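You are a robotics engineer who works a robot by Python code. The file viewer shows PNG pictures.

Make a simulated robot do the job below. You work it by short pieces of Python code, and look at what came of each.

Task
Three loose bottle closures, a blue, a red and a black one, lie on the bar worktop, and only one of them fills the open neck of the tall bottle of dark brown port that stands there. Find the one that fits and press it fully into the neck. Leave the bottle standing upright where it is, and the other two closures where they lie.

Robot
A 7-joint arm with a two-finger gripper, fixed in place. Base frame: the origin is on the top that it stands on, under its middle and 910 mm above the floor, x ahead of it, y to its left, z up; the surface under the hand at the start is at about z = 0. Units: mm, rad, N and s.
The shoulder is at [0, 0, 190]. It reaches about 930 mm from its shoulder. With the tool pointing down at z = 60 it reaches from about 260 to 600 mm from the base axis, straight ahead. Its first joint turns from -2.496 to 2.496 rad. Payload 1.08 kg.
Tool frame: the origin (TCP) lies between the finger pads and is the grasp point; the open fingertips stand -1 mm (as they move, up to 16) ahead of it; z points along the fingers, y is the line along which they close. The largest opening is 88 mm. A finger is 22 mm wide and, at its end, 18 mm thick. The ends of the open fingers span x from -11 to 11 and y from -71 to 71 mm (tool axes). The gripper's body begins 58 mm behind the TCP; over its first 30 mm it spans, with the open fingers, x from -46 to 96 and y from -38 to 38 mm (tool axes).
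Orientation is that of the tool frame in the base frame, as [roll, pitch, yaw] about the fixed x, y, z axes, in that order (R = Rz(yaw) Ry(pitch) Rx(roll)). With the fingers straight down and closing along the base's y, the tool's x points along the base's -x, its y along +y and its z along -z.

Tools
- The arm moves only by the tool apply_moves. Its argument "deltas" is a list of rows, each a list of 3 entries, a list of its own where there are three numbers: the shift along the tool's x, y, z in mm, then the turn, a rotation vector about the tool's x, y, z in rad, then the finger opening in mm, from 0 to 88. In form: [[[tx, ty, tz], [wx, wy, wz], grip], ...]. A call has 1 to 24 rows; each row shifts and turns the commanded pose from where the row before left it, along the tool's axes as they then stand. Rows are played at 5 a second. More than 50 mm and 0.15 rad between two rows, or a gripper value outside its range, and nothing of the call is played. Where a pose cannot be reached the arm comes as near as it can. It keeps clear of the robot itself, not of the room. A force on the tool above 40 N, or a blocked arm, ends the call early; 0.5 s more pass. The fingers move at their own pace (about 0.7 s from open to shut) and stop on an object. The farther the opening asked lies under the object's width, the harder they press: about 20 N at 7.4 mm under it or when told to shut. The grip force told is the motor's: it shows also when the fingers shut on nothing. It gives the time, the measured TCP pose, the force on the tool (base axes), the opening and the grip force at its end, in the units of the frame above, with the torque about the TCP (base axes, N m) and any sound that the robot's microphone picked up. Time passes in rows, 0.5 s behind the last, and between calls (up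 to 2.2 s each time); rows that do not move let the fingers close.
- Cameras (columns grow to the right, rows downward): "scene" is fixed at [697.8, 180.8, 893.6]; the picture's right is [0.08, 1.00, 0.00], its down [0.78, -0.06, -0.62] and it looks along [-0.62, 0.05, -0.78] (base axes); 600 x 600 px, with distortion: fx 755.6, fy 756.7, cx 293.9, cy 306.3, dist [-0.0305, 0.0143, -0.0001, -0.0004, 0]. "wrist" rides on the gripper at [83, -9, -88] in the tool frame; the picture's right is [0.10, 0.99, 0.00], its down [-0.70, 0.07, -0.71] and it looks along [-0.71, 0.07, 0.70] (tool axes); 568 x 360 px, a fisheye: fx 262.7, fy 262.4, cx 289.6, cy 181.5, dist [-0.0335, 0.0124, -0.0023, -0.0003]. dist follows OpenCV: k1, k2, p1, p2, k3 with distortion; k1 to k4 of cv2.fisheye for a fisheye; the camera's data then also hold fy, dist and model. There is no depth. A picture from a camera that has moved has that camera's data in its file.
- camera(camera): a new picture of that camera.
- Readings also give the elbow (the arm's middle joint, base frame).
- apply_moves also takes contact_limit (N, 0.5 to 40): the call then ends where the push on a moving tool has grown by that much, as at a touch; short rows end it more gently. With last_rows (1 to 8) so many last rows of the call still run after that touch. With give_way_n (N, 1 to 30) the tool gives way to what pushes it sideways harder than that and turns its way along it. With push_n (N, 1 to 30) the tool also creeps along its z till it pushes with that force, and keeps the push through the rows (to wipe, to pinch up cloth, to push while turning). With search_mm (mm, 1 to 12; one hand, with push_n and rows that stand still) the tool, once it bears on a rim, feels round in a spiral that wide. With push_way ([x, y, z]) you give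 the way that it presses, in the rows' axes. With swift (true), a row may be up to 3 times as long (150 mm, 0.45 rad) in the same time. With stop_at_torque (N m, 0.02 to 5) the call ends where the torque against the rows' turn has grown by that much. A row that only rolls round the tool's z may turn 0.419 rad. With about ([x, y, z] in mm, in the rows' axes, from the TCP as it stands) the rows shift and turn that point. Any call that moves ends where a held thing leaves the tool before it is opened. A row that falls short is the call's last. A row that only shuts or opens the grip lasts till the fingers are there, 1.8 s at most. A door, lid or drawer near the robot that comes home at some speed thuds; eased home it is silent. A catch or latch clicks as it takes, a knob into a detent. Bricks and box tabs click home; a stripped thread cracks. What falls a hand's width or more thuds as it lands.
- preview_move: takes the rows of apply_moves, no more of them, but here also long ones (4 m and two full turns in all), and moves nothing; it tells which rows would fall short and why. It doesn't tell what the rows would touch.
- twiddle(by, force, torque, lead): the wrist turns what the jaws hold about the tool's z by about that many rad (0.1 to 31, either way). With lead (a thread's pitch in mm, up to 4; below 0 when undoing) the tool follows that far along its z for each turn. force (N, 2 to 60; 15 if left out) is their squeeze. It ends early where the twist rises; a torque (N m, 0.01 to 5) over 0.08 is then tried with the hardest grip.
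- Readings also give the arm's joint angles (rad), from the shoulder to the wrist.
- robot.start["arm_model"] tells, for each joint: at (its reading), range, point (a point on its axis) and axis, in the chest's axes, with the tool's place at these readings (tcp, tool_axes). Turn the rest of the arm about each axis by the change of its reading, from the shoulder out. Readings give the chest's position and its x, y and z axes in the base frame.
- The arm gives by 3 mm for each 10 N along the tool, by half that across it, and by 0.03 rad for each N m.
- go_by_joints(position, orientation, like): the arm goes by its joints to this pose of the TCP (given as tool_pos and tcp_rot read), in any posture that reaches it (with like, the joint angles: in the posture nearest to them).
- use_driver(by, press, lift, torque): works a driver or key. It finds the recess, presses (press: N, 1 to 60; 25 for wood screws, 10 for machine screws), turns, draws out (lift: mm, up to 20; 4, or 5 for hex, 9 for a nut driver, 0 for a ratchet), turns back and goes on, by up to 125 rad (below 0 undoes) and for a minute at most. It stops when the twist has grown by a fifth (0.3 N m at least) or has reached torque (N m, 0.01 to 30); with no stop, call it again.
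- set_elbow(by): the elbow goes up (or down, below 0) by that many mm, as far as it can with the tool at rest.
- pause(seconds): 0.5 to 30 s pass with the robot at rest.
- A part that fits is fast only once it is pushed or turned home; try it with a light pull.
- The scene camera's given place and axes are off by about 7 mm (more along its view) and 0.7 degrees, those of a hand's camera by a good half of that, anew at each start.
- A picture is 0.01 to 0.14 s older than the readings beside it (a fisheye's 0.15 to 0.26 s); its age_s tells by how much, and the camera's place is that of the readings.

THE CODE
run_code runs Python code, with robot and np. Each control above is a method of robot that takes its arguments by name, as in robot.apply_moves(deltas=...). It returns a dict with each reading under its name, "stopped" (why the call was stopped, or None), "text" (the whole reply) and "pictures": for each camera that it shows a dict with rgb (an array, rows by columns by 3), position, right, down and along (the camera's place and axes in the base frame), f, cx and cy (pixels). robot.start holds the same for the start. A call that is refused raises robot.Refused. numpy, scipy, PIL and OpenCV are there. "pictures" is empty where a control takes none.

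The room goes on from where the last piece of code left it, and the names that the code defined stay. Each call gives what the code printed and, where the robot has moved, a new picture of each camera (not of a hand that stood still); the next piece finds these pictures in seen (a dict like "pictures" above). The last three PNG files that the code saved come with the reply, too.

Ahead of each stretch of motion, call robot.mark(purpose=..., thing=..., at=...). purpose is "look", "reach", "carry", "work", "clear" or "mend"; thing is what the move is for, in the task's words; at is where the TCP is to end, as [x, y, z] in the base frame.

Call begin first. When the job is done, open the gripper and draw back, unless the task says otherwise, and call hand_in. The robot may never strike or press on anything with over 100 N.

Request:
begin()

```text
The code runs in /workdir/runs/start0.
time: 0.0
tool_pos: [117.6, 313.2, 479.0]
tcp_rot: [3.141, 0.0, -3.141]
contact_force: [0.1, 0.1, -0.1]
moment: [-0.02, 0.04, 0.02]
grip_width: 88.0
grasp_force: 0.1
joint angles: [-1.477, 0.051, 0.134, 0.258, -0.288, 0.646, 1.33]
elbow: [72.4, 128.7, 671.3]
chest position: [-0.5, -0.8, 274.3]
chest axes: [[1.0, 0.0, 0.0], [0.0, 1.0, 0.0], [0.0, 0.0, 1.0]]
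at 0 s; pictures: scene, wrist
```

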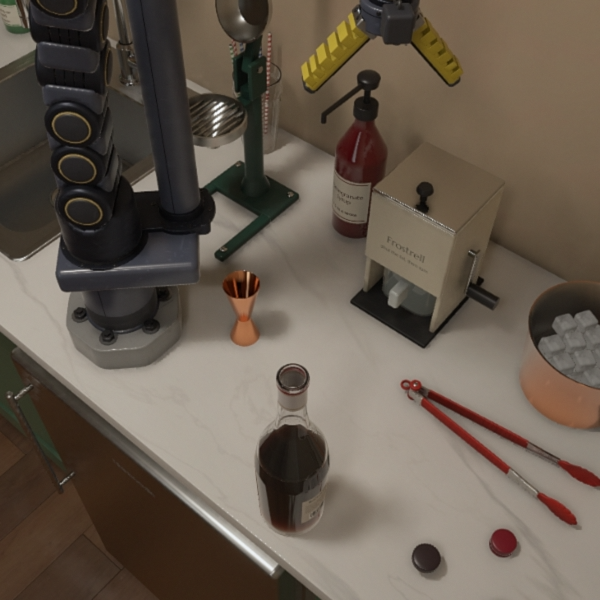

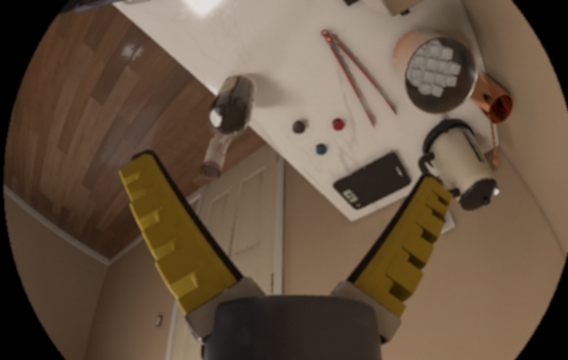

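```python
import cv2, json
from PIL import Image
s=robot.start
print(s.keys())
for k,v in s.items():
    if k!='pictures': print(k,v)
for c,p in s['pictures'].items():
    print(c,{k:(v if k!='rgb' else v.shape) for k,v in p.items()})
def crop(p,x0,y0,x1,y1,z,name):
    im=Image.fromarray(p['rgb'][y0:y1,x0:x1]).resize(((x1-x0)*z,(y1-y0)*z),Image.BICUBIC); im.save(name)
crop(s['pictures']['scene'],230,340,380,560,5,'a.png')
crop(s['pictures']['scene'],390,500,550,600,6,'b.png')
crop(s['pictures']['wrist'],180,60,380,200,5,'c.png')
```

```text
dict_keys(['stopped', 'text', 'time', 'tool_pos', 'tcp_rot', 'contact_force', 'moment', 'grip_width', 'grasp_force', 'joint angles', 'elbow', 'chest position', 'chest axes', 'pictures', 'arm_model'])
stopped None
text time: 0.0
tool_pos: [117.6, 313.2, 479.0]
tcp_rot: [3.141, 0.0, -3.141]
contact_force: [0.1, 0.1, -0.1]
moment: [-0.02, 0.04, 0.02]
grip_width: 88.0
grasp_force: 0.1
joint angles: [-1.477, 0.051, 0.134, 0.258, -0.288, 0.646, 1.33]
elbow: [72.4, 128.7, 671.3]
chest position: [-0.5, -0.8, 274.3]
chest axes: [[1.0, 0.0, 0.0], [0.0, 1.0, 0.0], [0.0, 0.0, 1.0]]
time 0.0
tool_pos [117.6, 313.2, 479.0]
tcp_rot [3.141, 0.0, -3.141]
contact_force [0.1, 0.1, -0.1]
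moment [-0.02, 0.04, 0.02]
grip_width 88.0
grasp_force 0.1
joint angles [-1.477, 0.051, 0.134, 0.258, -0.288, 0.646, 1.33]
elbow [72.4, 128.7, 671.3]
chest position [-0.5, -0.8, 274.3]
chest axes [[1.0, 0.0, 0.0], [0.0, 1.0, 0.0], [0.0, 0.0, 1.0]]
arm_model {'at': [-1.4769, 0.05061, 0.13526, 0.25831, -0.28728, 0.64542, 1.32977], 'range': [[-2.46091, 2.46091], [-0.41888, 0.64577], [-0.62832, 0.62832], [-0.29671, 0.64577], [-2.86234, 2.86234], [-0.68068, 0.68068], [-3.00197, 3.00197]], 'point': [[0.0, 0.0, -85.0], [0.8, 8.5, 111.8], [9.9, 24.6, 222.1], [73.1, 128.4, 399.4], [85.6, 179.3, 419.5], [118.5, 313.0, 378.5], [118.5, 313.0, 318.5]], 'axis': [[0.0, 0.0, -1.0], [-2.9868, 0.2812, 0.0], [0.1853, 1.9683, -0.3027], [-3.8224, 0.5223, 1.0565], [0.2228, 0.9068, 0.3579], [-2.9132, 0.7164, -0.0013], [0.0006, 0.0005, -1.0]], 'slides': [False, False, False, False, False, False, False], 'tcp': [118.6, 313.1, 203.6], 'tool_axes': [[-1.0, 0.0001, -0.0006], [0.0001, 1.0, 0.0005], [0.0006, 0.0005, -1.0]]}
scene {'position': array([697.8, 180.8, 893.6]), 'right': array([0.0821, 0.9966, 0.    ]), 'down': array([ 0.782 , -0.0645, -0.6199]), 'along': array([-0.6178,  0.0509, -0.7847]), 'f': 755.6, 'cx': 293.9, 'cy': 306.3, 'fy': 756.7, 'dist': array([-0.0305,  0.0143, -0.0001, -0.0004,  0.    ]), 'model': 'radial', 'age_s': 0.085, 'rgb': (600, 600, 3)}
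wrist {'position': array([ 35.8, 303.1, 567.3]), 'right': array([-0.1015,  0.9948,  0.0015]), 'down': array([0.7004, 0.0704, 0.7102]), 'along': array([ 0.7064,  0.0731, -0.704 ]), 'f': 262.7, 'cx': 289.6, 'cy': 181.5, 'fy': 262.4, 'dist': array([-0.0335,  0.0124, -0.0023, -0.0003]), 'model': 'fisheye', 'age_s': 0.18, 'rgb': (360, 568, 3)}
at 0 s; pictures: a.png, b.png, c.png
```

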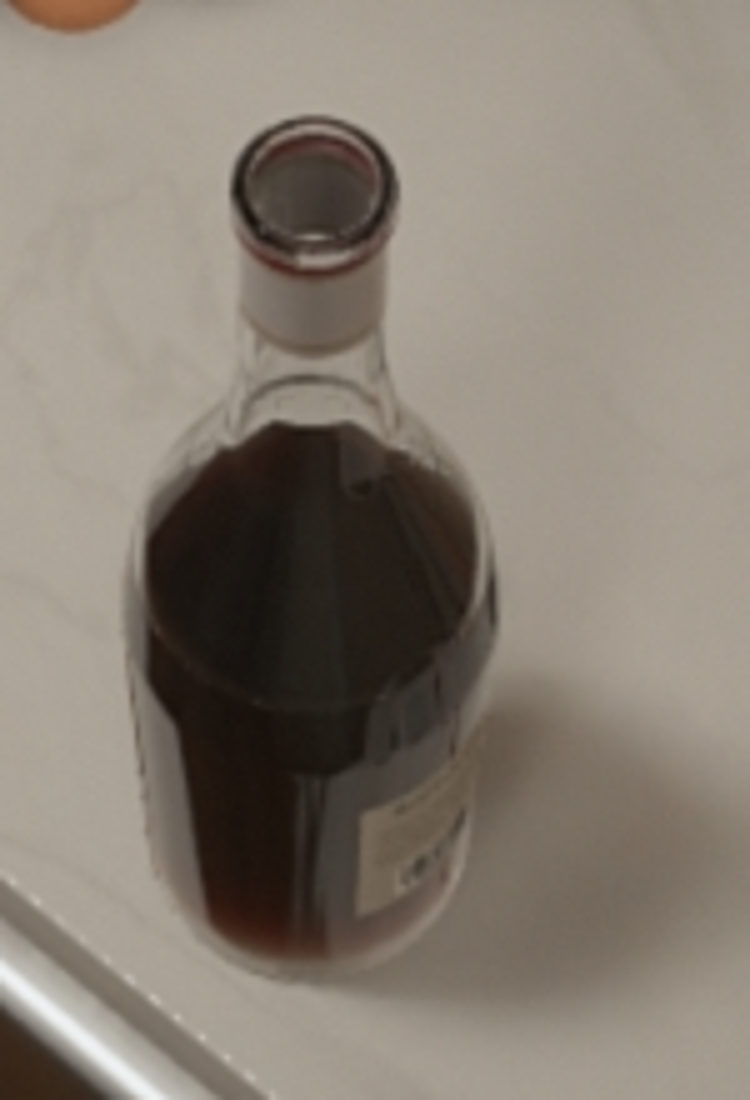

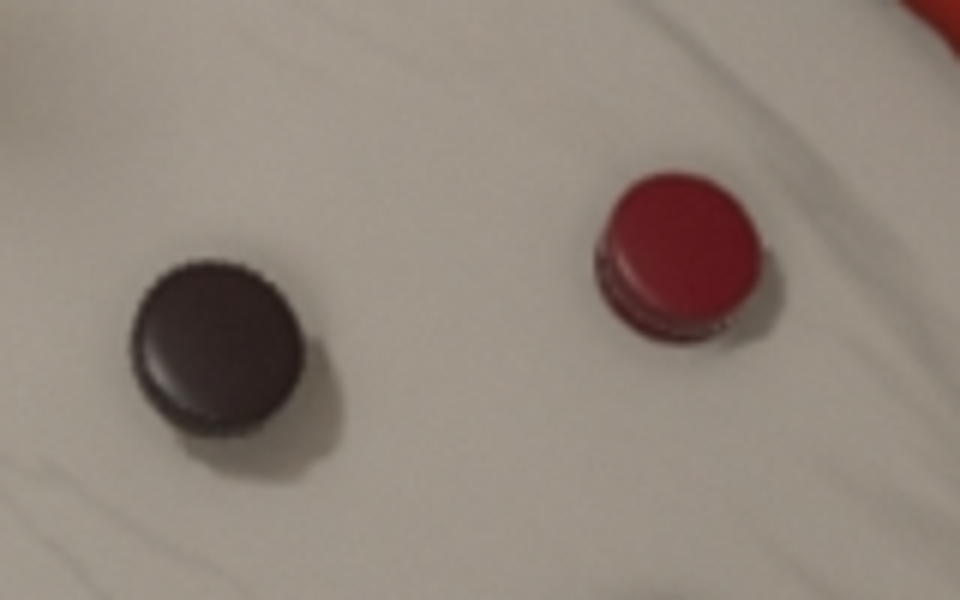

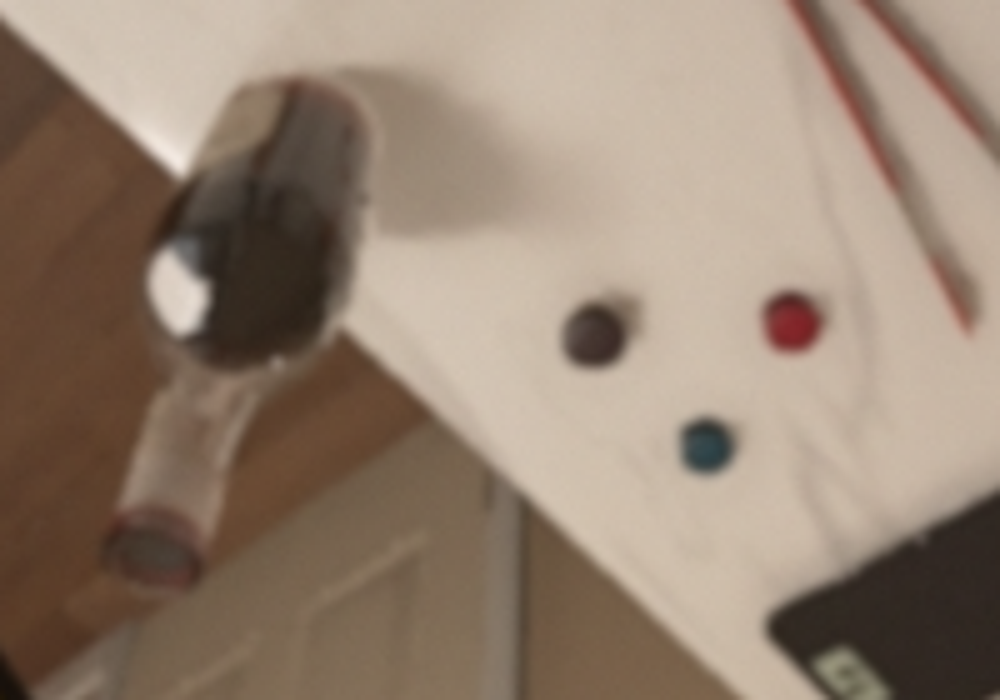

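```python
from scipy.spatial.transform import Rotation as Rot
from scipy.optimize import least_squares
def KD(p): return np.array([[p['f'],0,p['cx']],[0,p['fy'],p['cy']],[0,0,1.]]),np.array(p['dist'],float)
def Rc(p): return np.array([p['right'],p['down'],p['along']]).T
def ray(p,u,v):
    K,D=KD(p); pt=np.array([[[u,v]]],float)
    n=(cv2.fisheye.undistortPoints(pt,K,D) if p['model']=='fisheye' else cv2.undistortPoints(pt,K,D))[0,0]
    d=Rc(p)@np.array([n[0],n[1],1]); return np.array(p['position'],float),d/np.linalg.norm(d)
def proj(p,X):
    X=np.atleast_2d(np.array(X,float)); K,D=KD(p)
    Y=np.linalg.solve(Rc(p),(X-p['position']).T).T
    if p['model']=='fisheye':
        r=np.hypot(Y[:,0],Y[:,1]); th=np.arctan2(r,Y[:,2]); td=th*(1+D[0]*th**2+D[1]*th**4+D[2]*th**6+D[3]*th**8)
        return np.c_[K[0,0]*td*Y[:,0]/r+K[0,2],K[1,1]*td*Y[:,1]/r+K[1,2]]
    return cv2.projectPoints(Y.reshape(-1,1,3),np.zeros(3),np.zeros(3),K,D)[0][:,0]
def onz(p,u,v,z):
    o,d=ray(p,u,v); return o+d*(z-o[2])/d[2]
def tri(rs):
    A=np.zeros((3,3));b=np.zeros(3)
    for o,d in rs:
        M=np.eye(3)-np.outer(d,d);A+=M;b+=M@o
    X=np.linalg.solve(A,b)
    return X,[np.linalg.norm(np.cross(X-o,d)) for o,d in rs]
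S0=s['pictures']['scene'];W0=s['pictures']['wrist']
np.set_printoptions(precision=2,suppress=True)
def cp(x0,y0,z,u,v): return (x0+(u+.5)/z-.5,y0+(v+.5)/z-.5)
print('neck',tri([ray(S0,*cp(230,340,5,315,184)),ray(W0,*cp(180,60,5,152,552))]))
print('black',tri([ray(S0,*cp(390,500,6,220,340)),ray(W0,*cp(180,60,5,594,338))]))
print('red',tri([ray(S0,*cp(390,500,6,685,245)),ray(W0,*cp(180,60,5,793,325))]))
for z in (0,15,30): print(z,onz(W0,*cp(180,60,5,707,448),z))
print(onz(S0,*cp(230,340,5,310,980),0))
print(onz(W0,*cp(180,60,5,305,72),0))
```

```text
neck (array([304.71, 211.42, 286.95]), [np.float64(0.530611555894666), np.float64(0.530611555894629)])
black (array([393.61, 362.23,  17.7 ]), [np.float64(0.23283556179035791), np.float64(0.23283556179054377)])
red (array([379.28, 461.97,   8.45]), [np.float64(1.186154958488546), np.float64(1.186154958488623)])
0 [470.46 435.26   0.  ]
15 [458.97 431.76  15.  ]
30 [447.48 428.27  30.  ]
[348.45 206.78   0.  ]
[267.72 214.71   0.  ]
at 0 s; pictures: none, as the robot has not moved
```

```python
for n,uv in dict(cr1=(350,302),cr2=(425,347),tong0=(408,385),tong1=(575,522),tong2=(598,482),bucket=(560,415),jig=(245,337)).items(): print(n,onz(S0,*uv,0))
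for z in (150,180,200,220): print(z,onz(S0,456,232,z),onz(S0,373,189,z))
def Rof(r): return Rot.from_euler('xyz',r['tcp_rot'])
cmdP=np.array(s['tool_pos'],float); cmdR=Rof(s)
def rows_for(poses,P,R):
    rows=[]
    for p,r,g in poses:
        rows.append([list(map(float,R.inv().apply(p-P))),list(map(float,(R.inv()*r).as_rotvec())),float(g)]);P,R=p,r
    return rows
def line(P0,R0,P1,R1,g0,g1,n):
    out=[];w=(R0.inv()*R1).as_rotvec()
    for i in range(1,n+1):
        t=i/n;t=0.5*t+0.5*(3*t*t-2*t**3)
        out.append((P0+(np.array(P1)-P0)*t,R0*Rot.from_rotvec(w*t),g0+(g1-g0)*t))
    return out
Rd=Rot.from_euler('xyz',[np.pi,0,np.pi])
print(robot.preview_move(deltas=rows_for(line(cmdP,cmdR,[335,385,70],Rd,88,88,14),cmdP,cmdR))['text'])
print(robot.preview_move(deltas=rows_for([(np.array(p,float),Rd,60) for p in [[335,385,70],[394,362,25],[394,362,340],[305,211,340],[305,211,290]]],cmdP,cmdR))['text'])
print(robot.preview_move(deltas=rows_for([(np.array(p,float),Rd,60) for p in [[335,385,70],[459,432,25],[380,462,25]]],cmdP,cmdR))['text'])
crop(S0,268,355,318,420,16,'a.png')
```

```text
cr1 [ -7.02 324.11   0.  ]
cr2 [ 84.55 421.71   0.  ]
tong0 [146.48 385.84   0.  ]
tong1 [361.11 557.38   0.  ]
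tong2 [311.56 603.36   0.  ]
bucket [211.31 583.76   0.  ]
jig [ 45.26 162.9    0.  ]
150 [  2.13 459.71 150.  ] [-91.21 359.4  150.  ]
180 [ 30.2  448.46 180.  ] [-59.38 352.2  180.  ]
200 [ 48.91 440.96 200.  ] [-38.16 347.39 200.  ]
220 [ 67.62 433.46 220.  ] [-16.94 342.59 220.  ]
every row is in reach
every row is in reach
would fall short: row 2, 3 (row 2: joint 2 at its end (1 is at the shoulder); short by 33.0 mm and 0.0 rad; another posture of the arm reaches the last pose)
at 0 s; pictures: scene, wrist, a.png
```

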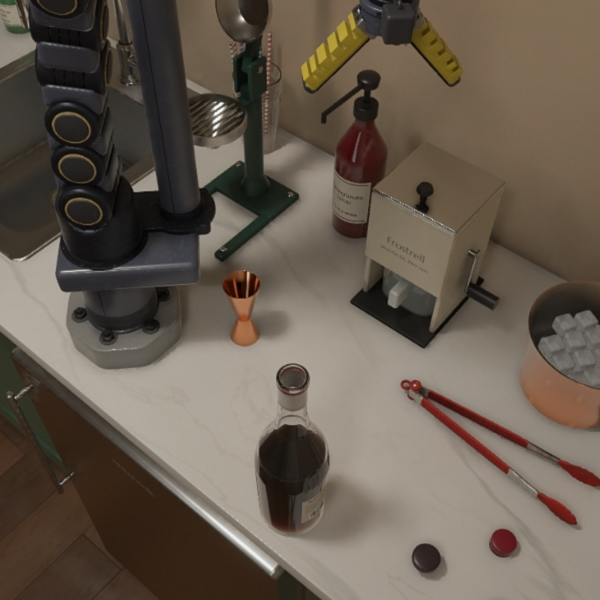

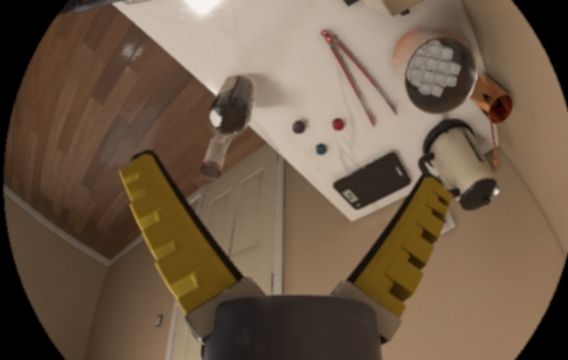

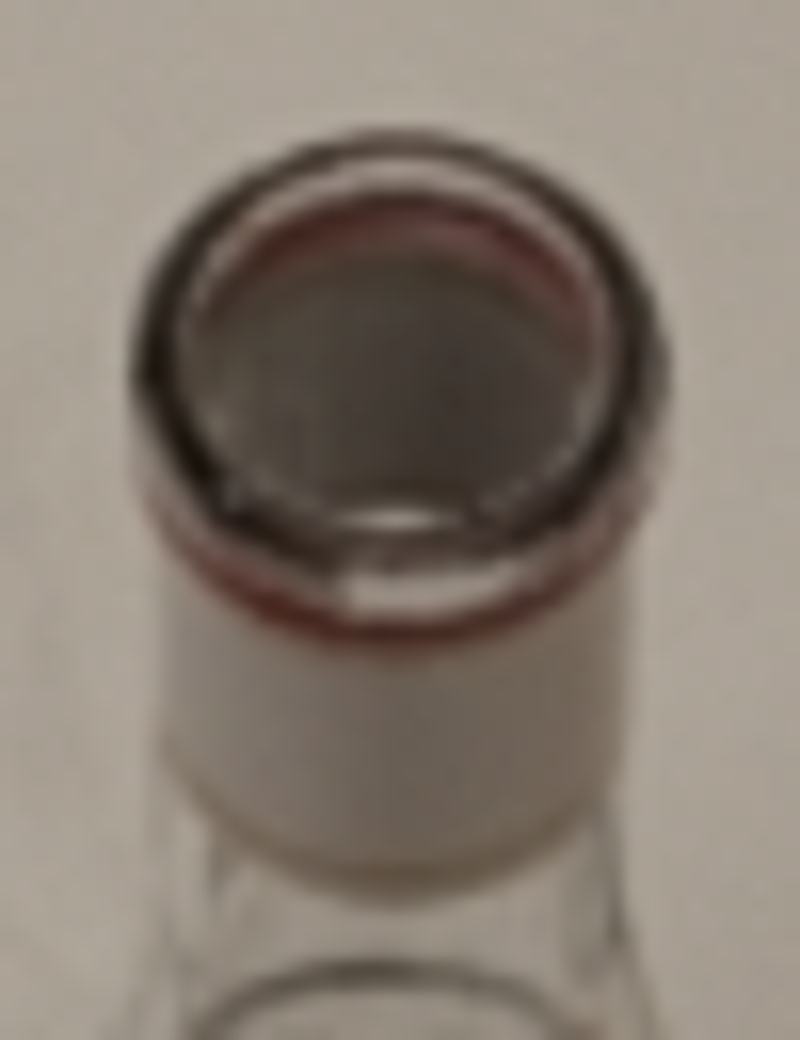

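```python
am=s['arm_model']; rng=np.array(am['range']); chest=np.array(s['chest position'])
def fk(q,L6=54.):
    R=Rot.from_rotvec([0,0,-q[0]]).as_matrix(); p=chest.copy(); pts=[p.copy()]
    def ry(a): return np.array([[np.cos(a),0,np.sin(a)],[0,1,0],[-np.sin(a),0,np.cos(a)]])
    def rx(a): return np.array([[1,0,0],[0,np.cos(a),-np.sin(a)],[0,np.sin(a),np.cos(a)]])
    def rz(a): return np.array([[np.cos(a),-np.sin(a),0],[np.sin(a),np.cos(a),0],[0,0,1]])
    seq=[(ry(q[1]),56)]*3+[(rx(q[2]),56)]*2+[(ry(q[3]),56)]*4+[(rz(q[4]),L6)]+[(ry(q[5]),56)]*2+[(ry(q[5]),60),(rz(q[6]),115)]
    for M,L in seq:
        R=R@M; p=p+R[:,2]*L; pts.append(p.copy())
    return np.array(pts),R
pts,R=fk(am['at']); print(pts-chest); print(R)
def ik(P,Rt,q0,w=np.ones(7)):
    q=np.array(q0,float)
    def f(x):
        p,R=fk(x); return np.r_[p[-1]-P,300*Rot.from_matrix(Rt.as_matrix().T@R).as_rotvec(),1.0*w*(x-q0)]
    r=least_squares(f,np.clip(q,rng[:,0]+1e-6,rng[:,1]-1e-6),bounds=(rng[:,0],rng[:,1])); return r.x,np.linalg.norm(r.fun[:6])
B=np.array([305,211.])
def clear(pts):
    P=np.concatenate([np.linspace(pts[i],pts[i+1],8) for i in range(len(pts)-1)])
    d=np.hypot(*(P[:,:2]-B).T)
    a=np.hypot(np.maximum(d-16,0),np.maximum(P[:,2]-290,0)); b=np.hypot(np.maximum(d-42,0),np.maximum(P[:,2]-200,0))
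    c=np.minimum(a,b); return c.min(),P[c.argmin()]
for w in (np.ones(7),np.array([1,3,2,4,1,3,1.])):
    q=np.array(am['at'])
    for p,r,g in line(cmdP,cmdR,[335,385,70],Rd,88,88,10)+line(np.array([335,385,70.]),Rd,[394,362,25],Rd,88,88,3):
        q,e=ik(p,r,q,w); print(p,q,round(e,1),clear(fk(q)[0]))
pv=robot.preview_move(deltas=rows_for(line(cmdP,cmdR,[335,385,70],Rd,88,88,14),cmdP,cmdR)); print({k:v for k,v in pv.items() if k!='pictures'})
```

```text
[[  0.     0.     0.  ]
 [  0.27   2.82  55.93]
 [  0.8    8.45 111.64]
 [  1.59  16.89 167.  ]
 [  9.9   24.53 221.85]
 [ 25.56  31.26 275.19]
 [ 42.03  51.83 324.6 ]
 [ 58.21  84.9  366.8 ]
 [ 73.04 128.27 398.98]
 [ 85.52 179.05 419.02]
 [ 97.55 228.01 438.34]
 [110.41 280.28 422.9 ]
 [118.48 313.01 378.18]
 [118.51 313.03 318.18]
 [118.57 313.07 203.18]]
[[-1.  0.  0.]
 [ 0.  1.  0.]
 [-0.  0. -1.]]
[131.51 317.8  452.82] [-1.45  0.05  0.15  0.28 -0.31  0.61  1.32] 0.0 (np.float64(248.49823800756525), array([131.51, 317.8 , 452.82]))
[150.64 324.11 416.83] [-1.41  0.06  0.18  0.31 -0.35  0.56  1.3 ] 0.0 (np.float64(216.42325328416067), array([150.64, 324.11, 416.83]))
[173.69 331.72 373.48] [-1.35  0.08  0.2   0.34 -0.39  0.51  1.27] 0.0 (np.float64(182.57504763748366), array([173.69, 331.72, 373.48]))
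[199.34 340.2  325.22] [-1.3   0.11  0.23  0.36 -0.43  0.46  1.24] 0.0 (np.float64(154.95422453731308), array([199.34, 340.2 , 325.22]))
[226.3 349.1 274.5] [-1.26  0.15  0.25  0.36 -0.47  0.41  1.19] 0.0 (np.float64(138.66418688796378), array([226.3, 349.1, 274.5]))
[253.26 358.   223.78] [-1.23  0.2   0.27  0.35 -0.49  0.37  1.14] 0.0 (np.float64(116.3015884415064), array([253.26, 358.  , 223.78]))
[278.91 366.48 175.52] [-1.23  0.25  0.29  0.33 -0.49  0.35  1.07] 0.0 (np.float64(115.64676336410875), array([278.91, 366.47, 191.95]))
[301.96 374.09 132.17] [-1.25  0.3   0.32  0.3  -0.46  0.33  0.99] 0.0 (np.float64(121.10853653245579), array([301.95, 374.08, 197.88]))
[321.09 380.4   96.18] [-1.27  0.35  0.33  0.26 -0.38  0.33  0.89] 0.0 (np.float64(128.16248895130778), array([321.09, 380.4 , 194.75]))
[335. 385.  70.] [-1.28  0.39  0.33  0.23 -0.29  0.33  0.81] 0.0 (np.float64(123.984756663649), array([272.17, 318.84, 367.56]))
[352.48 378.19  56.67] [-1.26  0.41  0.34  0.21 -0.24  0.34  0.74] 0.0 (np.float64(110.33477233288848), array([279.74, 311.27, 357.33]))
[376.52 368.81  38.33] [-1.22  0.45  0.33  0.18 -0.16  0.35  0.66] 0.0 (np.float64(91.87258094208408), array([285.53, 298.61, 344.79]))
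[394. 362.  25.] [-1.19  0.47  0.32  0.16 -0.1   0.36  0.6 ] 0.0 (np.float64(78.12411575259436), array([285.53, 287.56, 336.2 ]))
[131.51 317.8  452.82] [-1.45  0.05  0.15  0.28 -0.32  0.61  1.32] 0.0 (np.float64(248.49895636684465), array([131.51, 317.8 , 452.83]))
[150.64 324.11 416.83] [-1.41  0.06  0.18  0.31 -0.36  0.56  1.3 ] 0.0 (np.float64(216.42404699283878), array([150.64, 324.11, 416.83]))
[173.69 331.72 373.48] [-1.37  0.08  0.21  0.34 -0.41  0.51  1.28] 0.0 (np.float64(182.5756535932346), array([173.69, 331.73, 373.48]))
[199.34 340.2  325.22] [-1.32  0.11  0.24  0.36 -0.46  0.46  1.25] 0.0 (np.float64(154.95452790143526), array([199.34, 340.2 , 325.22]))
[226.3 349.1 274.5] [-1.28  0.15  0.27  0.36 -0.51  0.41  1.21] 0.0 (np.float64(138.6645368515583), array([226.3, 349.1, 274.5]))
[253.26 358.   223.78] [-1.26  0.2   0.29  0.35 -0.53  0.38  1.16] 0.0 (np.float64(116.30144872803577), array([253.26, 358.  , 223.78]))
[278.91 366.48 175.52] [-1.25  0.25  0.31  0.33 -0.52  0.35  1.08] 0.0 (np.float64(115.64612365684619), array([278.91, 366.47, 191.95]))
[301.96 374.09 132.17] [-1.25  0.3   0.32  0.3  -0.46  0.33  0.99] 0.0 (np.float64(121.10739236464306), array([301.95, 374.08, 197.88]))
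[321.09 380.4   96.18] [-1.24  0.35  0.31  0.27 -0.36  0.32  0.89] 0.0 (np.float64(128.16104761953542), array([321.08, 380.4 , 194.75]))
[335. 385.  70.] [-1.23  0.39  0.3   0.24 -0.27  0.32  0.82] 0.0 (np.float64(124.53046994512194), array([273.87, 319.05, 368.77]))
[352.48 378.19  56.67] [-1.19  0.41  0.29  0.22 -0.22  0.33  0.76] 0.0 (np.float64(110.93137134329295), array([282.46, 311.19, 359.2 ]))
[376.52 368.81  38.33] [-1.14  0.44  0.27  0.2  -0.15  0.33  0.69] 0.0 (np.float64(92.48473067053635), array([289.99, 297.77, 347.97]))
[394. 362.  25.] [-1.09  0.46  0.25  0.18 -0.1   0.34  0.64] 0.0 (np.float64(78.70898671118971), array([297.13, 289.93, 336.74]))
{'stopped': None, 'text': 'every row is in reach', 'every row is in reach': ''}
at 0 s; pictures: scene, wrist
```

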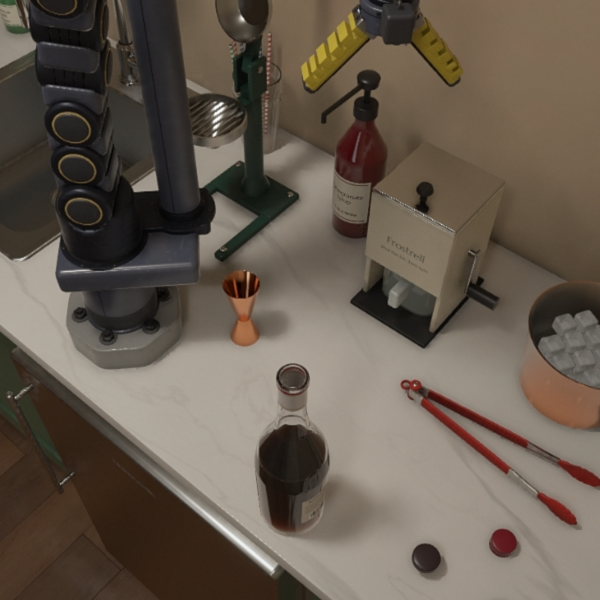

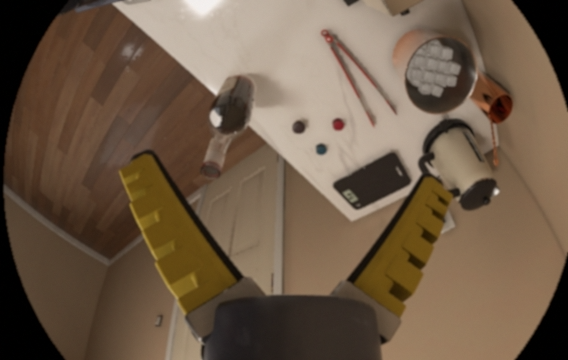

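```python
log=[]
def go(poses,**kw):
    global cmdP,cmdR,last
    r=robot.apply_moves(deltas=rows_for(poses,cmdP,cmdR),**kw)
    cmdP,cmdR=np.array(poses[-1][0],float),poses[-1][1]; last=r; log.append(r)
    print(r['text']); print('clear',clear(fk(r['joint angles'])[0])); return r
robot.mark(purpose='reach',thing='the bottle closure that fits',at=[335,385,70])
r=go(line(cmdP,cmdR,[335,385,70],Rd,88,88,14))
```

```text
time: 3.3
tool_pos: [335.9, 384.6, 68.7]
tcp_rot: [3.139, 0.0, -3.141]
contact_force: [0.3, -0.1, 0.7]
moment: [-0.01, 0.0, 0.02]
grip_width: 88.0
grasp_force: 0.1
joint angles: [-1.316, 0.394, 0.363, 0.222, -0.302, 0.333, 0.794]
elbow: [234.7, 280.0, 401.1]
joints allow a turn about the tool's z of: [0.175, -3.84]
chest position: [-0.5, -0.8, 274.3]
chest axes: [[1.0, -0.0001, 0.0], [0.0001, 1.0, 0.0], [0.0, 0.0, 1.0]]
clear (np.float64(121.69365425359904), array([271.43, 317.9 , 364.73]))
at 3 s; pictures: scene, wrist
```

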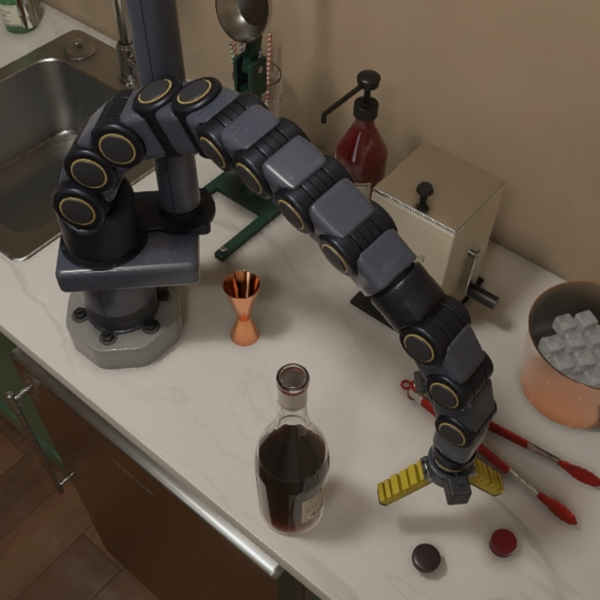

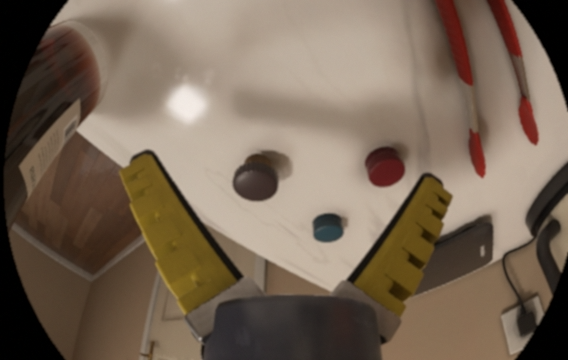

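```python
W1=seen['wrist'];S1=seen['scene']
print({k:v for k,v in W1.items() if k!='rgb'})
crop(W1,220,135,420,255,6,'a.png')
crop(W1,225,140,295,210,14,'b.png')
crop(S1,400,535,460,590,16,'c.png')
```

```text
{'position': array([253.9, 376.2, 158.6]), 'right': array([-0.1 ,  0.99,  0.  ]), 'down': array([0.7 , 0.07, 0.71]), 'along': array([ 0.71,  0.07, -0.7 ]), 'f': 262.7, 'cx': 289.6, 'cy': 181.5, 'fy': 262.4, 'dist': array([-0.03,  0.01, -0.  , -0.  ]), 'model': 'fisheye', 'age_s': 0.193}
at 3 s; pictures: a.png, b.png, c.png
```

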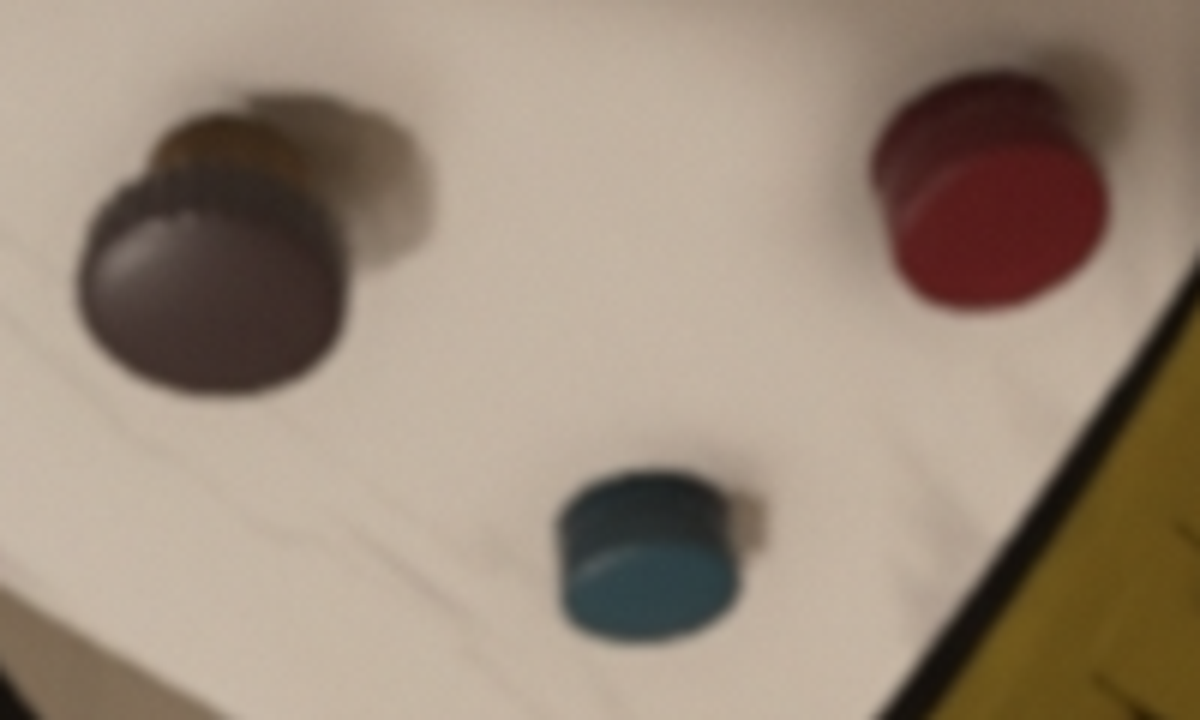

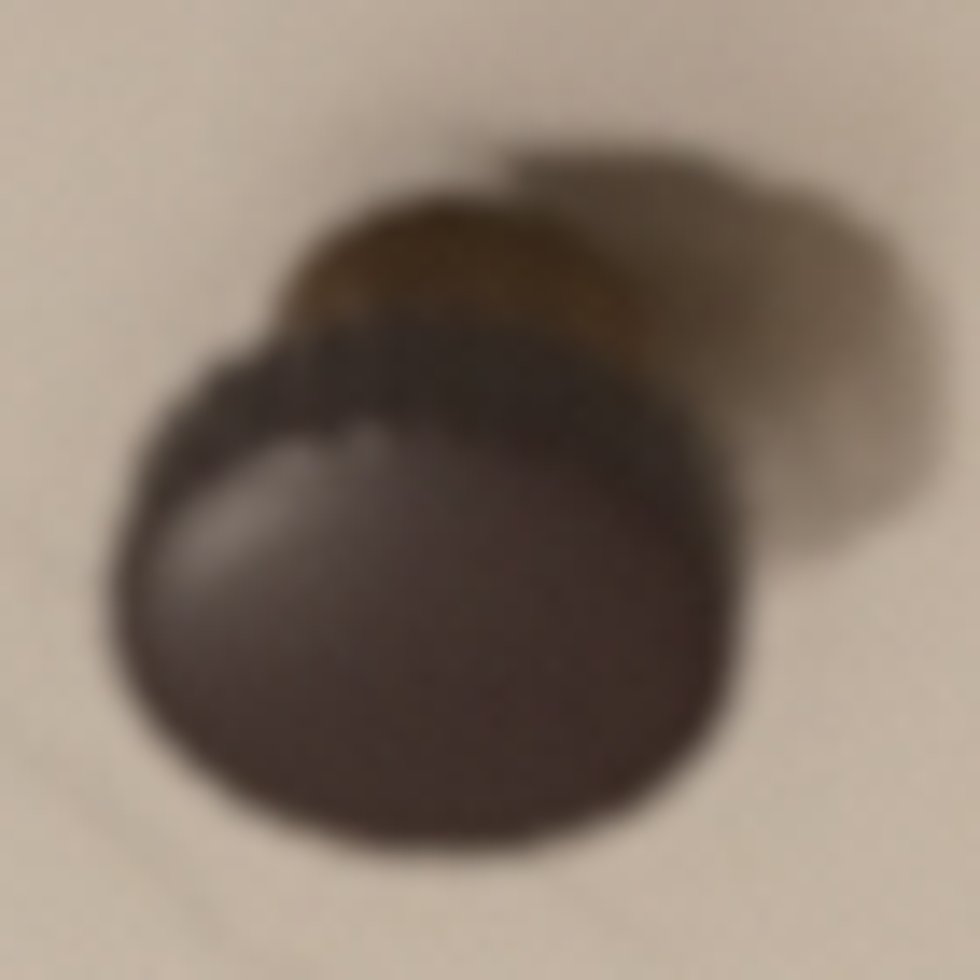

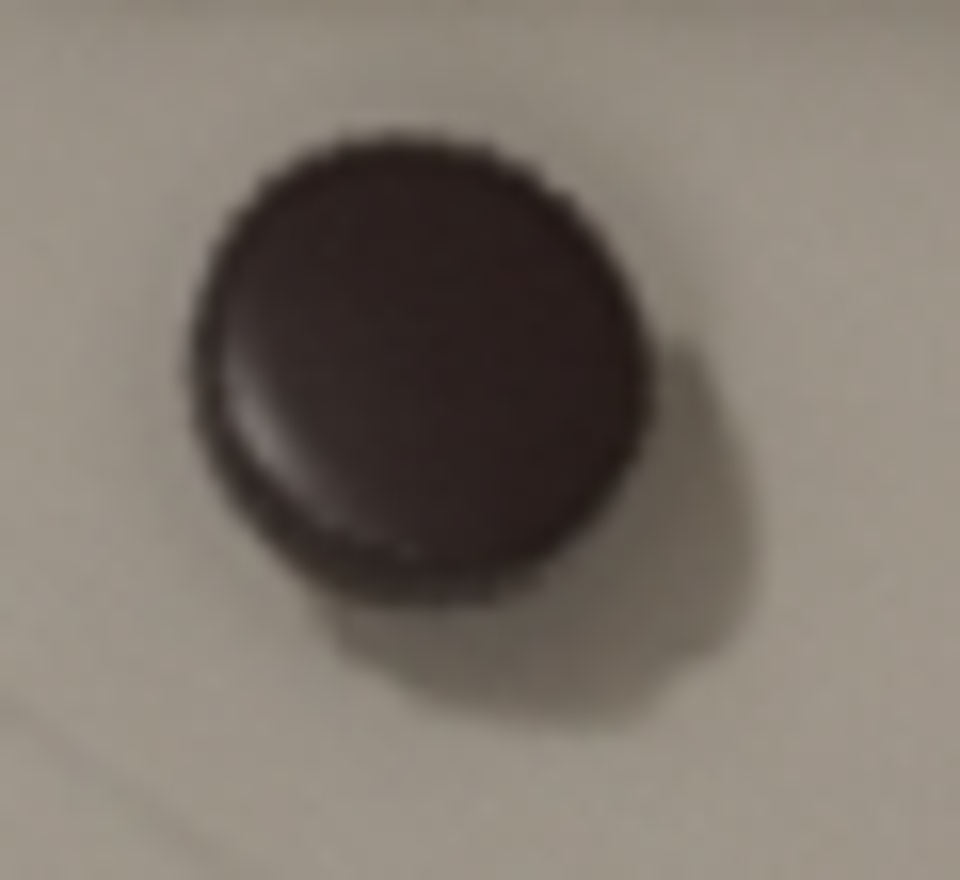

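```python
top=[(110,600),(130,690),(200,775),(300,835),(440,860),(560,845),(660,790),(725,700),(745,600)]
bot=[(140,460),(200,375),(280,335),(430,310),(560,335),(660,385),(720,450)]
stem=[(280,300),(330,225),(440,185),(540,205),(620,270)]
def f(x):
    o=[]
    for L,z,rr in((top,x[2],x[4]),(bot,x[3],x[4]),(stem,1,x[5])):
        for u,v in L: o.append(np.linalg.norm(onz(W1,*cp(225,140,14,u,v),z)[:2]-x[:2])-rr)
    return o
rr=least_squares(f,[390,360,30,20,16,11]);print(rr.x,rr.fun)
def overlay(p,box,z,circs,name):
    x0,y0,x1,y1=box
    im=np.array(Image.fromarray(p['rgb'][y0:y1,x0:x1]).resize(((x1-x0)*z,(y1-y0)*z),Image.BICUBIC))
    im=(255*(im/255.)**0.7).astype(np.uint8)
    t=np.linspace(0,2*np.pi,60)
    for c,rad in circs:
        uv=proj(p,np.array(c)+rad*np.c_[np.cos(t),np.sin(t),0*t]); uv=(uv-[x0,y0]+.5)*z-.5
        for a in uv: cv2.circle(im,(int(a[0]),int(a[1])),1,(0,255,0),-1)
    Image.fromarray(im).save(name)
x=rr.x
overlay(W1,(225,140,295,210),14,[([x[0],x[1],x[2]],x[4]),([x[0],x[1],x[3]],x[4]),([x[0],x[1],1],x[5])],'a.png')
print(tri([ray(S1,*cp(400,535,16,425,355)),ray(W1,*proj(W1,x[:3])[0])]))
print(tri([ray(W0,*cp(180,60,5,594,338)),ray(W1,*proj(W1,x[:3])[0])]))
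print(onz(S1,*cp(400,535,16,425,355),x[2]),onz(W0,*cp(180,60,5,594,338),x[2]))
for n,a,b in(('red',(895,250),(1108,200)),('blue',(563,600),(740,580))):
    A=onz(W1,*cp(220,135,6,*a),15);Bb=onz(W1,*cp(220,135,6,*b),15);print(n,(A+Bb)/2,np.linalg.norm(A-Bb))
crop(S1,365,440,515,520,8,'b.png')
crop(W1,100,130,470,340,3,'c.png')
```

```text
[393.49 365.3   26.23  18.35  16.73  10.57] [-0.07 -0.19 -0.08  0.37  0.26  0.07 -0.49 -0.56  0.64 -0.08  0.   -0.26
 -0.09 -0.02  0.27  0.24  0.14  0.01  0.21 -0.04 -0.32]
(array([396.28, 362.87,  22.87]), [np.float64(2.2389195325934415), np.float64(2.2389195325933127)])
(array([387.1 , 363.45,  30.34]), [np.float64(2.667049908717504), np.float64(2.6670499087175927)])
[397.1  359.94  26.23] [388.1  361.54  26.23]
red [379.46 466.48  15.  ] 30.042883633510378
blue [466.14 437.02  15.  ] 29.66721143642248
at 3 s; pictures: a.png, b.png, c.png
```

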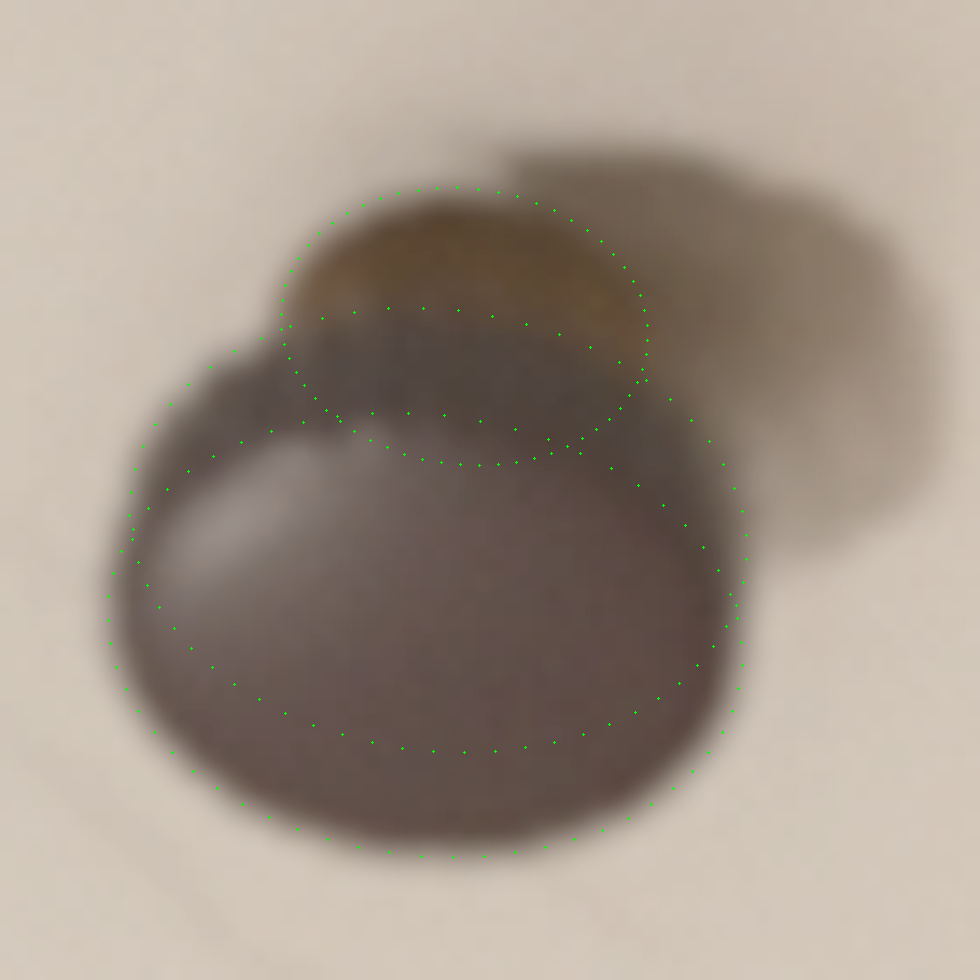

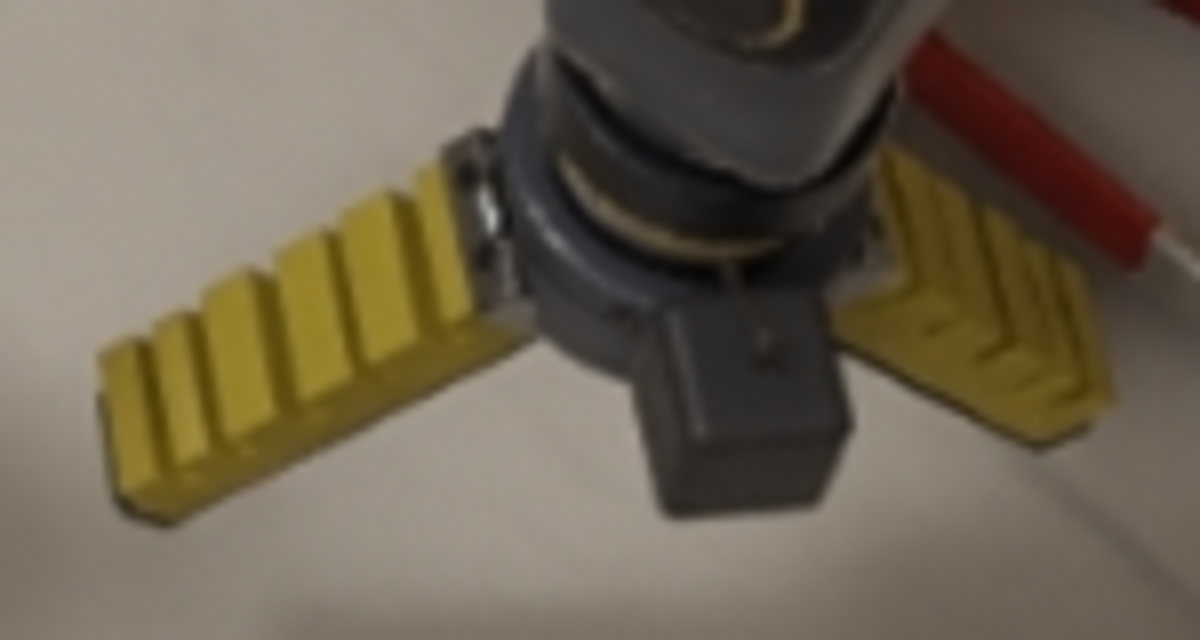

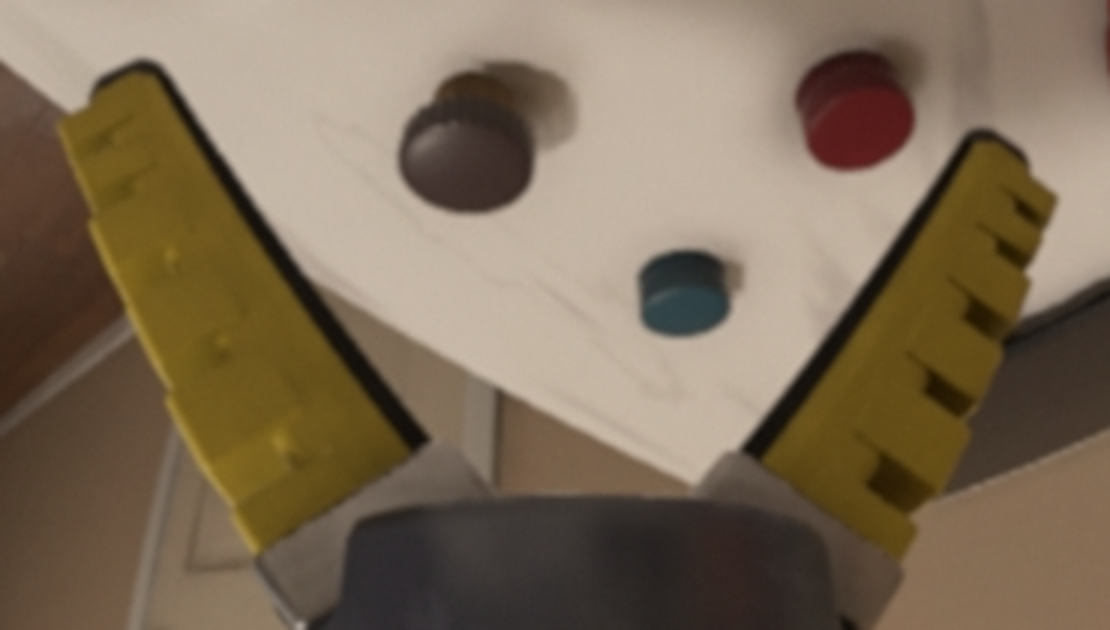

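```python
def toolcam(p,r):
    R=Rof(r);P=np.array(r['tool_pos']);q=dict(p)
    q['position']=R.inv().apply(p['position']-P)
    for k in('right','down','along'): q[k]=R.inv().apply(p[k])
    return q
T1=toolcam(W1,last);T0=toolcam(W0,s)
np.set_printoptions(precision=3,suppress=True)
for T in(T0,T1):print([T[k] for k in('position','right','down','along')])
def onx(p,u,v,x):
    o,d=ray(p,u,v);return o+d*(x-o[0])/d[0]
for n,uv in dict(Ltip_in=(160,65),Ltip=(143,58),Ltip_out=(95,85),Lcorner=(58,124),Lroot=(430,440),Lrootout=(257,555),Rtip_in=(968,135),Rtip=(985,128),Rtip_out=(1025,158),Rcorner=(1057,198),Rroot=(742,450),Rrootout=(905,563)).items():
    print(n,onx(T1,*cp(100,130,3,*uv),11),onx(T1,*cp(100,130,3,*uv),9))
print(fk(last['joint angles'])[0][-1])
crop(S0,290,0,475,110,6,'a.png')
```

```text
[array([ 81.806,  -9.999, -88.306]), array([ 0.101,  0.995, -0.001]), array([-0.7 ,  0.07, -0.71]), array([-0.706,  0.072,  0.704])]
[array([ 82.005,  -8.118, -89.921]), array([ 0.102,  0.995, -0.   ]), array([-0.701,  0.072, -0.709]), array([-0.706,  0.072,  0.705])]
Ltip_in [ 11.    -62.375  -6.129] [  9.    -63.903  -3.769]
Ltip [ 11.    -66.092  -4.656] [  9.    -67.725  -2.255]
Ltip_out [ 11.    -71.823 -11.368] [  9.    -73.618  -9.156]
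Lcorner [ 11.   -74.29 -20.07] [  9.    -76.154 -18.103]
Lroot [ 11.    -14.389 -59.055] [  9.    -14.566 -58.186]
Lrootout [ 11.    -29.412 -73.107] [  9.    -30.012 -72.634]
Rtip_in [11.    62.601 -7.953] [ 9.    64.593 -5.644]
Rtip [11.    67.047 -5.774] [ 9.    69.164 -3.404]
Rtip_out [ 11.     72.687 -12.084] [ 9.    74.963 -9.892]
Rcorner [ 11.     75.469 -20.584] [  9.     77.824 -18.631]
Rroot [ 11.     16.553 -58.989] [  9.     17.248 -58.118]
Rrootout [ 11.     32.679 -72.802] [  9.     33.828 -72.32 ]
[336.019 384.215  67.952]
at 3 s; pictures: a.png
```

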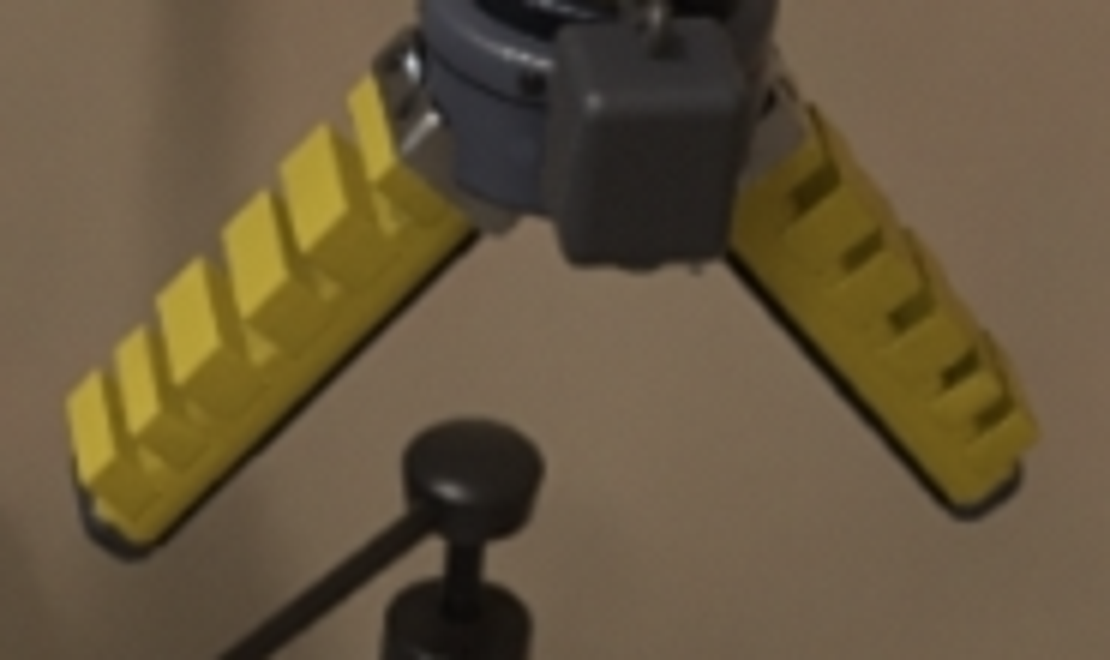

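```python
cmdP=np.array([336.0,384.9,69.6]); chest=np.array([0,0,275.])
views=[(W0,np.array([118.6,313.1,478.6]),S0),(W1,cmdP.copy(),S1)]
robot.mark(purpose='reach',thing='black closure',at=[393,365,35])
r=go(line(cmdP,cmdR,[393,365,50],Rd,88,46,5))
```

```text
time: 4.8
tool_pos: [392.4, 364.2, 49.8]
tcp_rot: [3.14, -0.004, -3.141]
contact_force: [0.8, 0.2, 0.3]
moment: [0.02, 0.02, -0.01]
grip_width: 48.6
grasp_force: 3.6
joint angles: [-1.223, 0.457, 0.344, 0.152, -0.14, 0.375, 0.606]
elbow: [267.7, 275.0, 366.3]
joints allow a turn about the tool's z of: [0.698, -4.014]
chest position: [-0.5, -0.8, 274.3]
chest axes: [[1.0, 0.0, 0.0], [0.0, 1.0, 0.0], [0.0, 0.0, 1.0]]
clear (np.float64(89.7225237362257), array([288.567, 290.939, 351.199]))
at 5 s; pictures: scene, wrist
```

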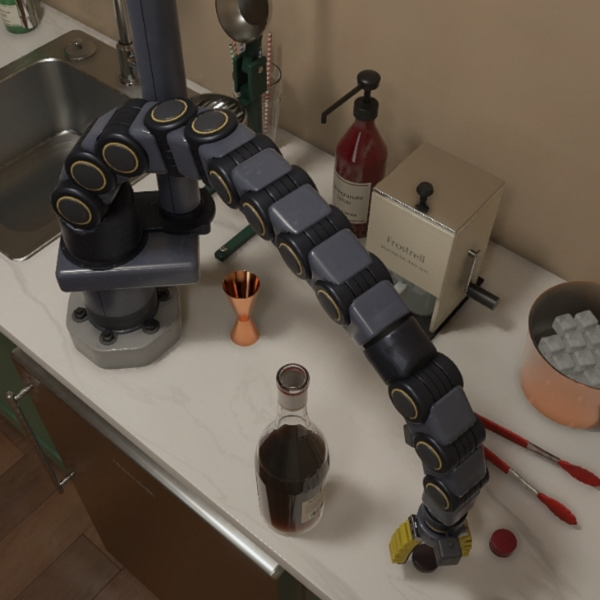

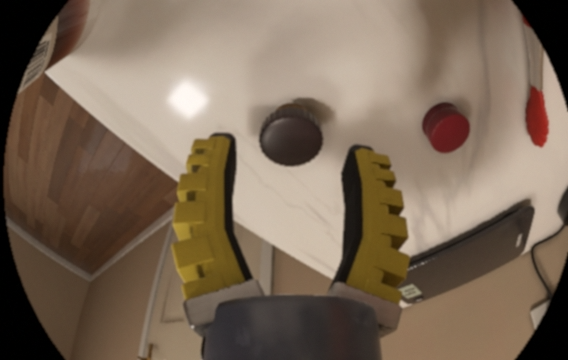

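```python
W2=seen['wrist'];S2=seen['scene'];views.append((W2,cmdP.copy(),S2))
print(W2['position'],W2['along'],W2['right'],last['pictures']['wrist']['position'])
crop(W2,180,80,410,230,5,'a.png')
def cropg(p,x0,y0,x1,y1,z,name,g=0.6):
    im=np.array(Image.fromarray(p['rgb'][y0:y1,x0:x1]).resize(((x1-x0)*z,(y1-y0)*z),Image.BICUBIC))
    Image.fromarray((255*(im/255.)**g).astype(np.uint8)).save(name)
cropg(W2,250,90,340,175,12,'b.png')
cropg(S2,375,500,490,590,10,'c.png')
```

```text
Traceback (most recent call last):
  File "code10", line 3, in <module>
    print(W2['position'],W2['along'],W2['right'],last['pictures']['wrist']['position'])
                                                 ~~~~~~~~~~~~~~~~^^^^^^^^^
KeyError: 'wrist'
at 5 s; pictures: none, as the robot has not moved
```

```python
print(W2['position'],W2['along'],W2['right'])
crop(W2,180,80,410,230,5,'a.png')
def cropg(p,x0,y0,x1,y1,z,name,g=0.6):
    im=np.array(Image.fromarray(p['rgb'][y0:y1,x0:x1]).resize(((x1-x0)*z,(y1-y0)*z),Image.BICUBIC))
    Image.fromarray((255*(im/255.)**g).astype(np.uint8)).save(name)
cropg(W2,250,90,340,175,12,'b.png')
cropg(S2,375,500,490,590,10,'c.png')
```

```text
[311.2 355.  139.6] [ 0.702  0.072 -0.708] [-0.103  0.995 -0.001]
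at 5 s; pictures: a.png, b.png, c.png
```

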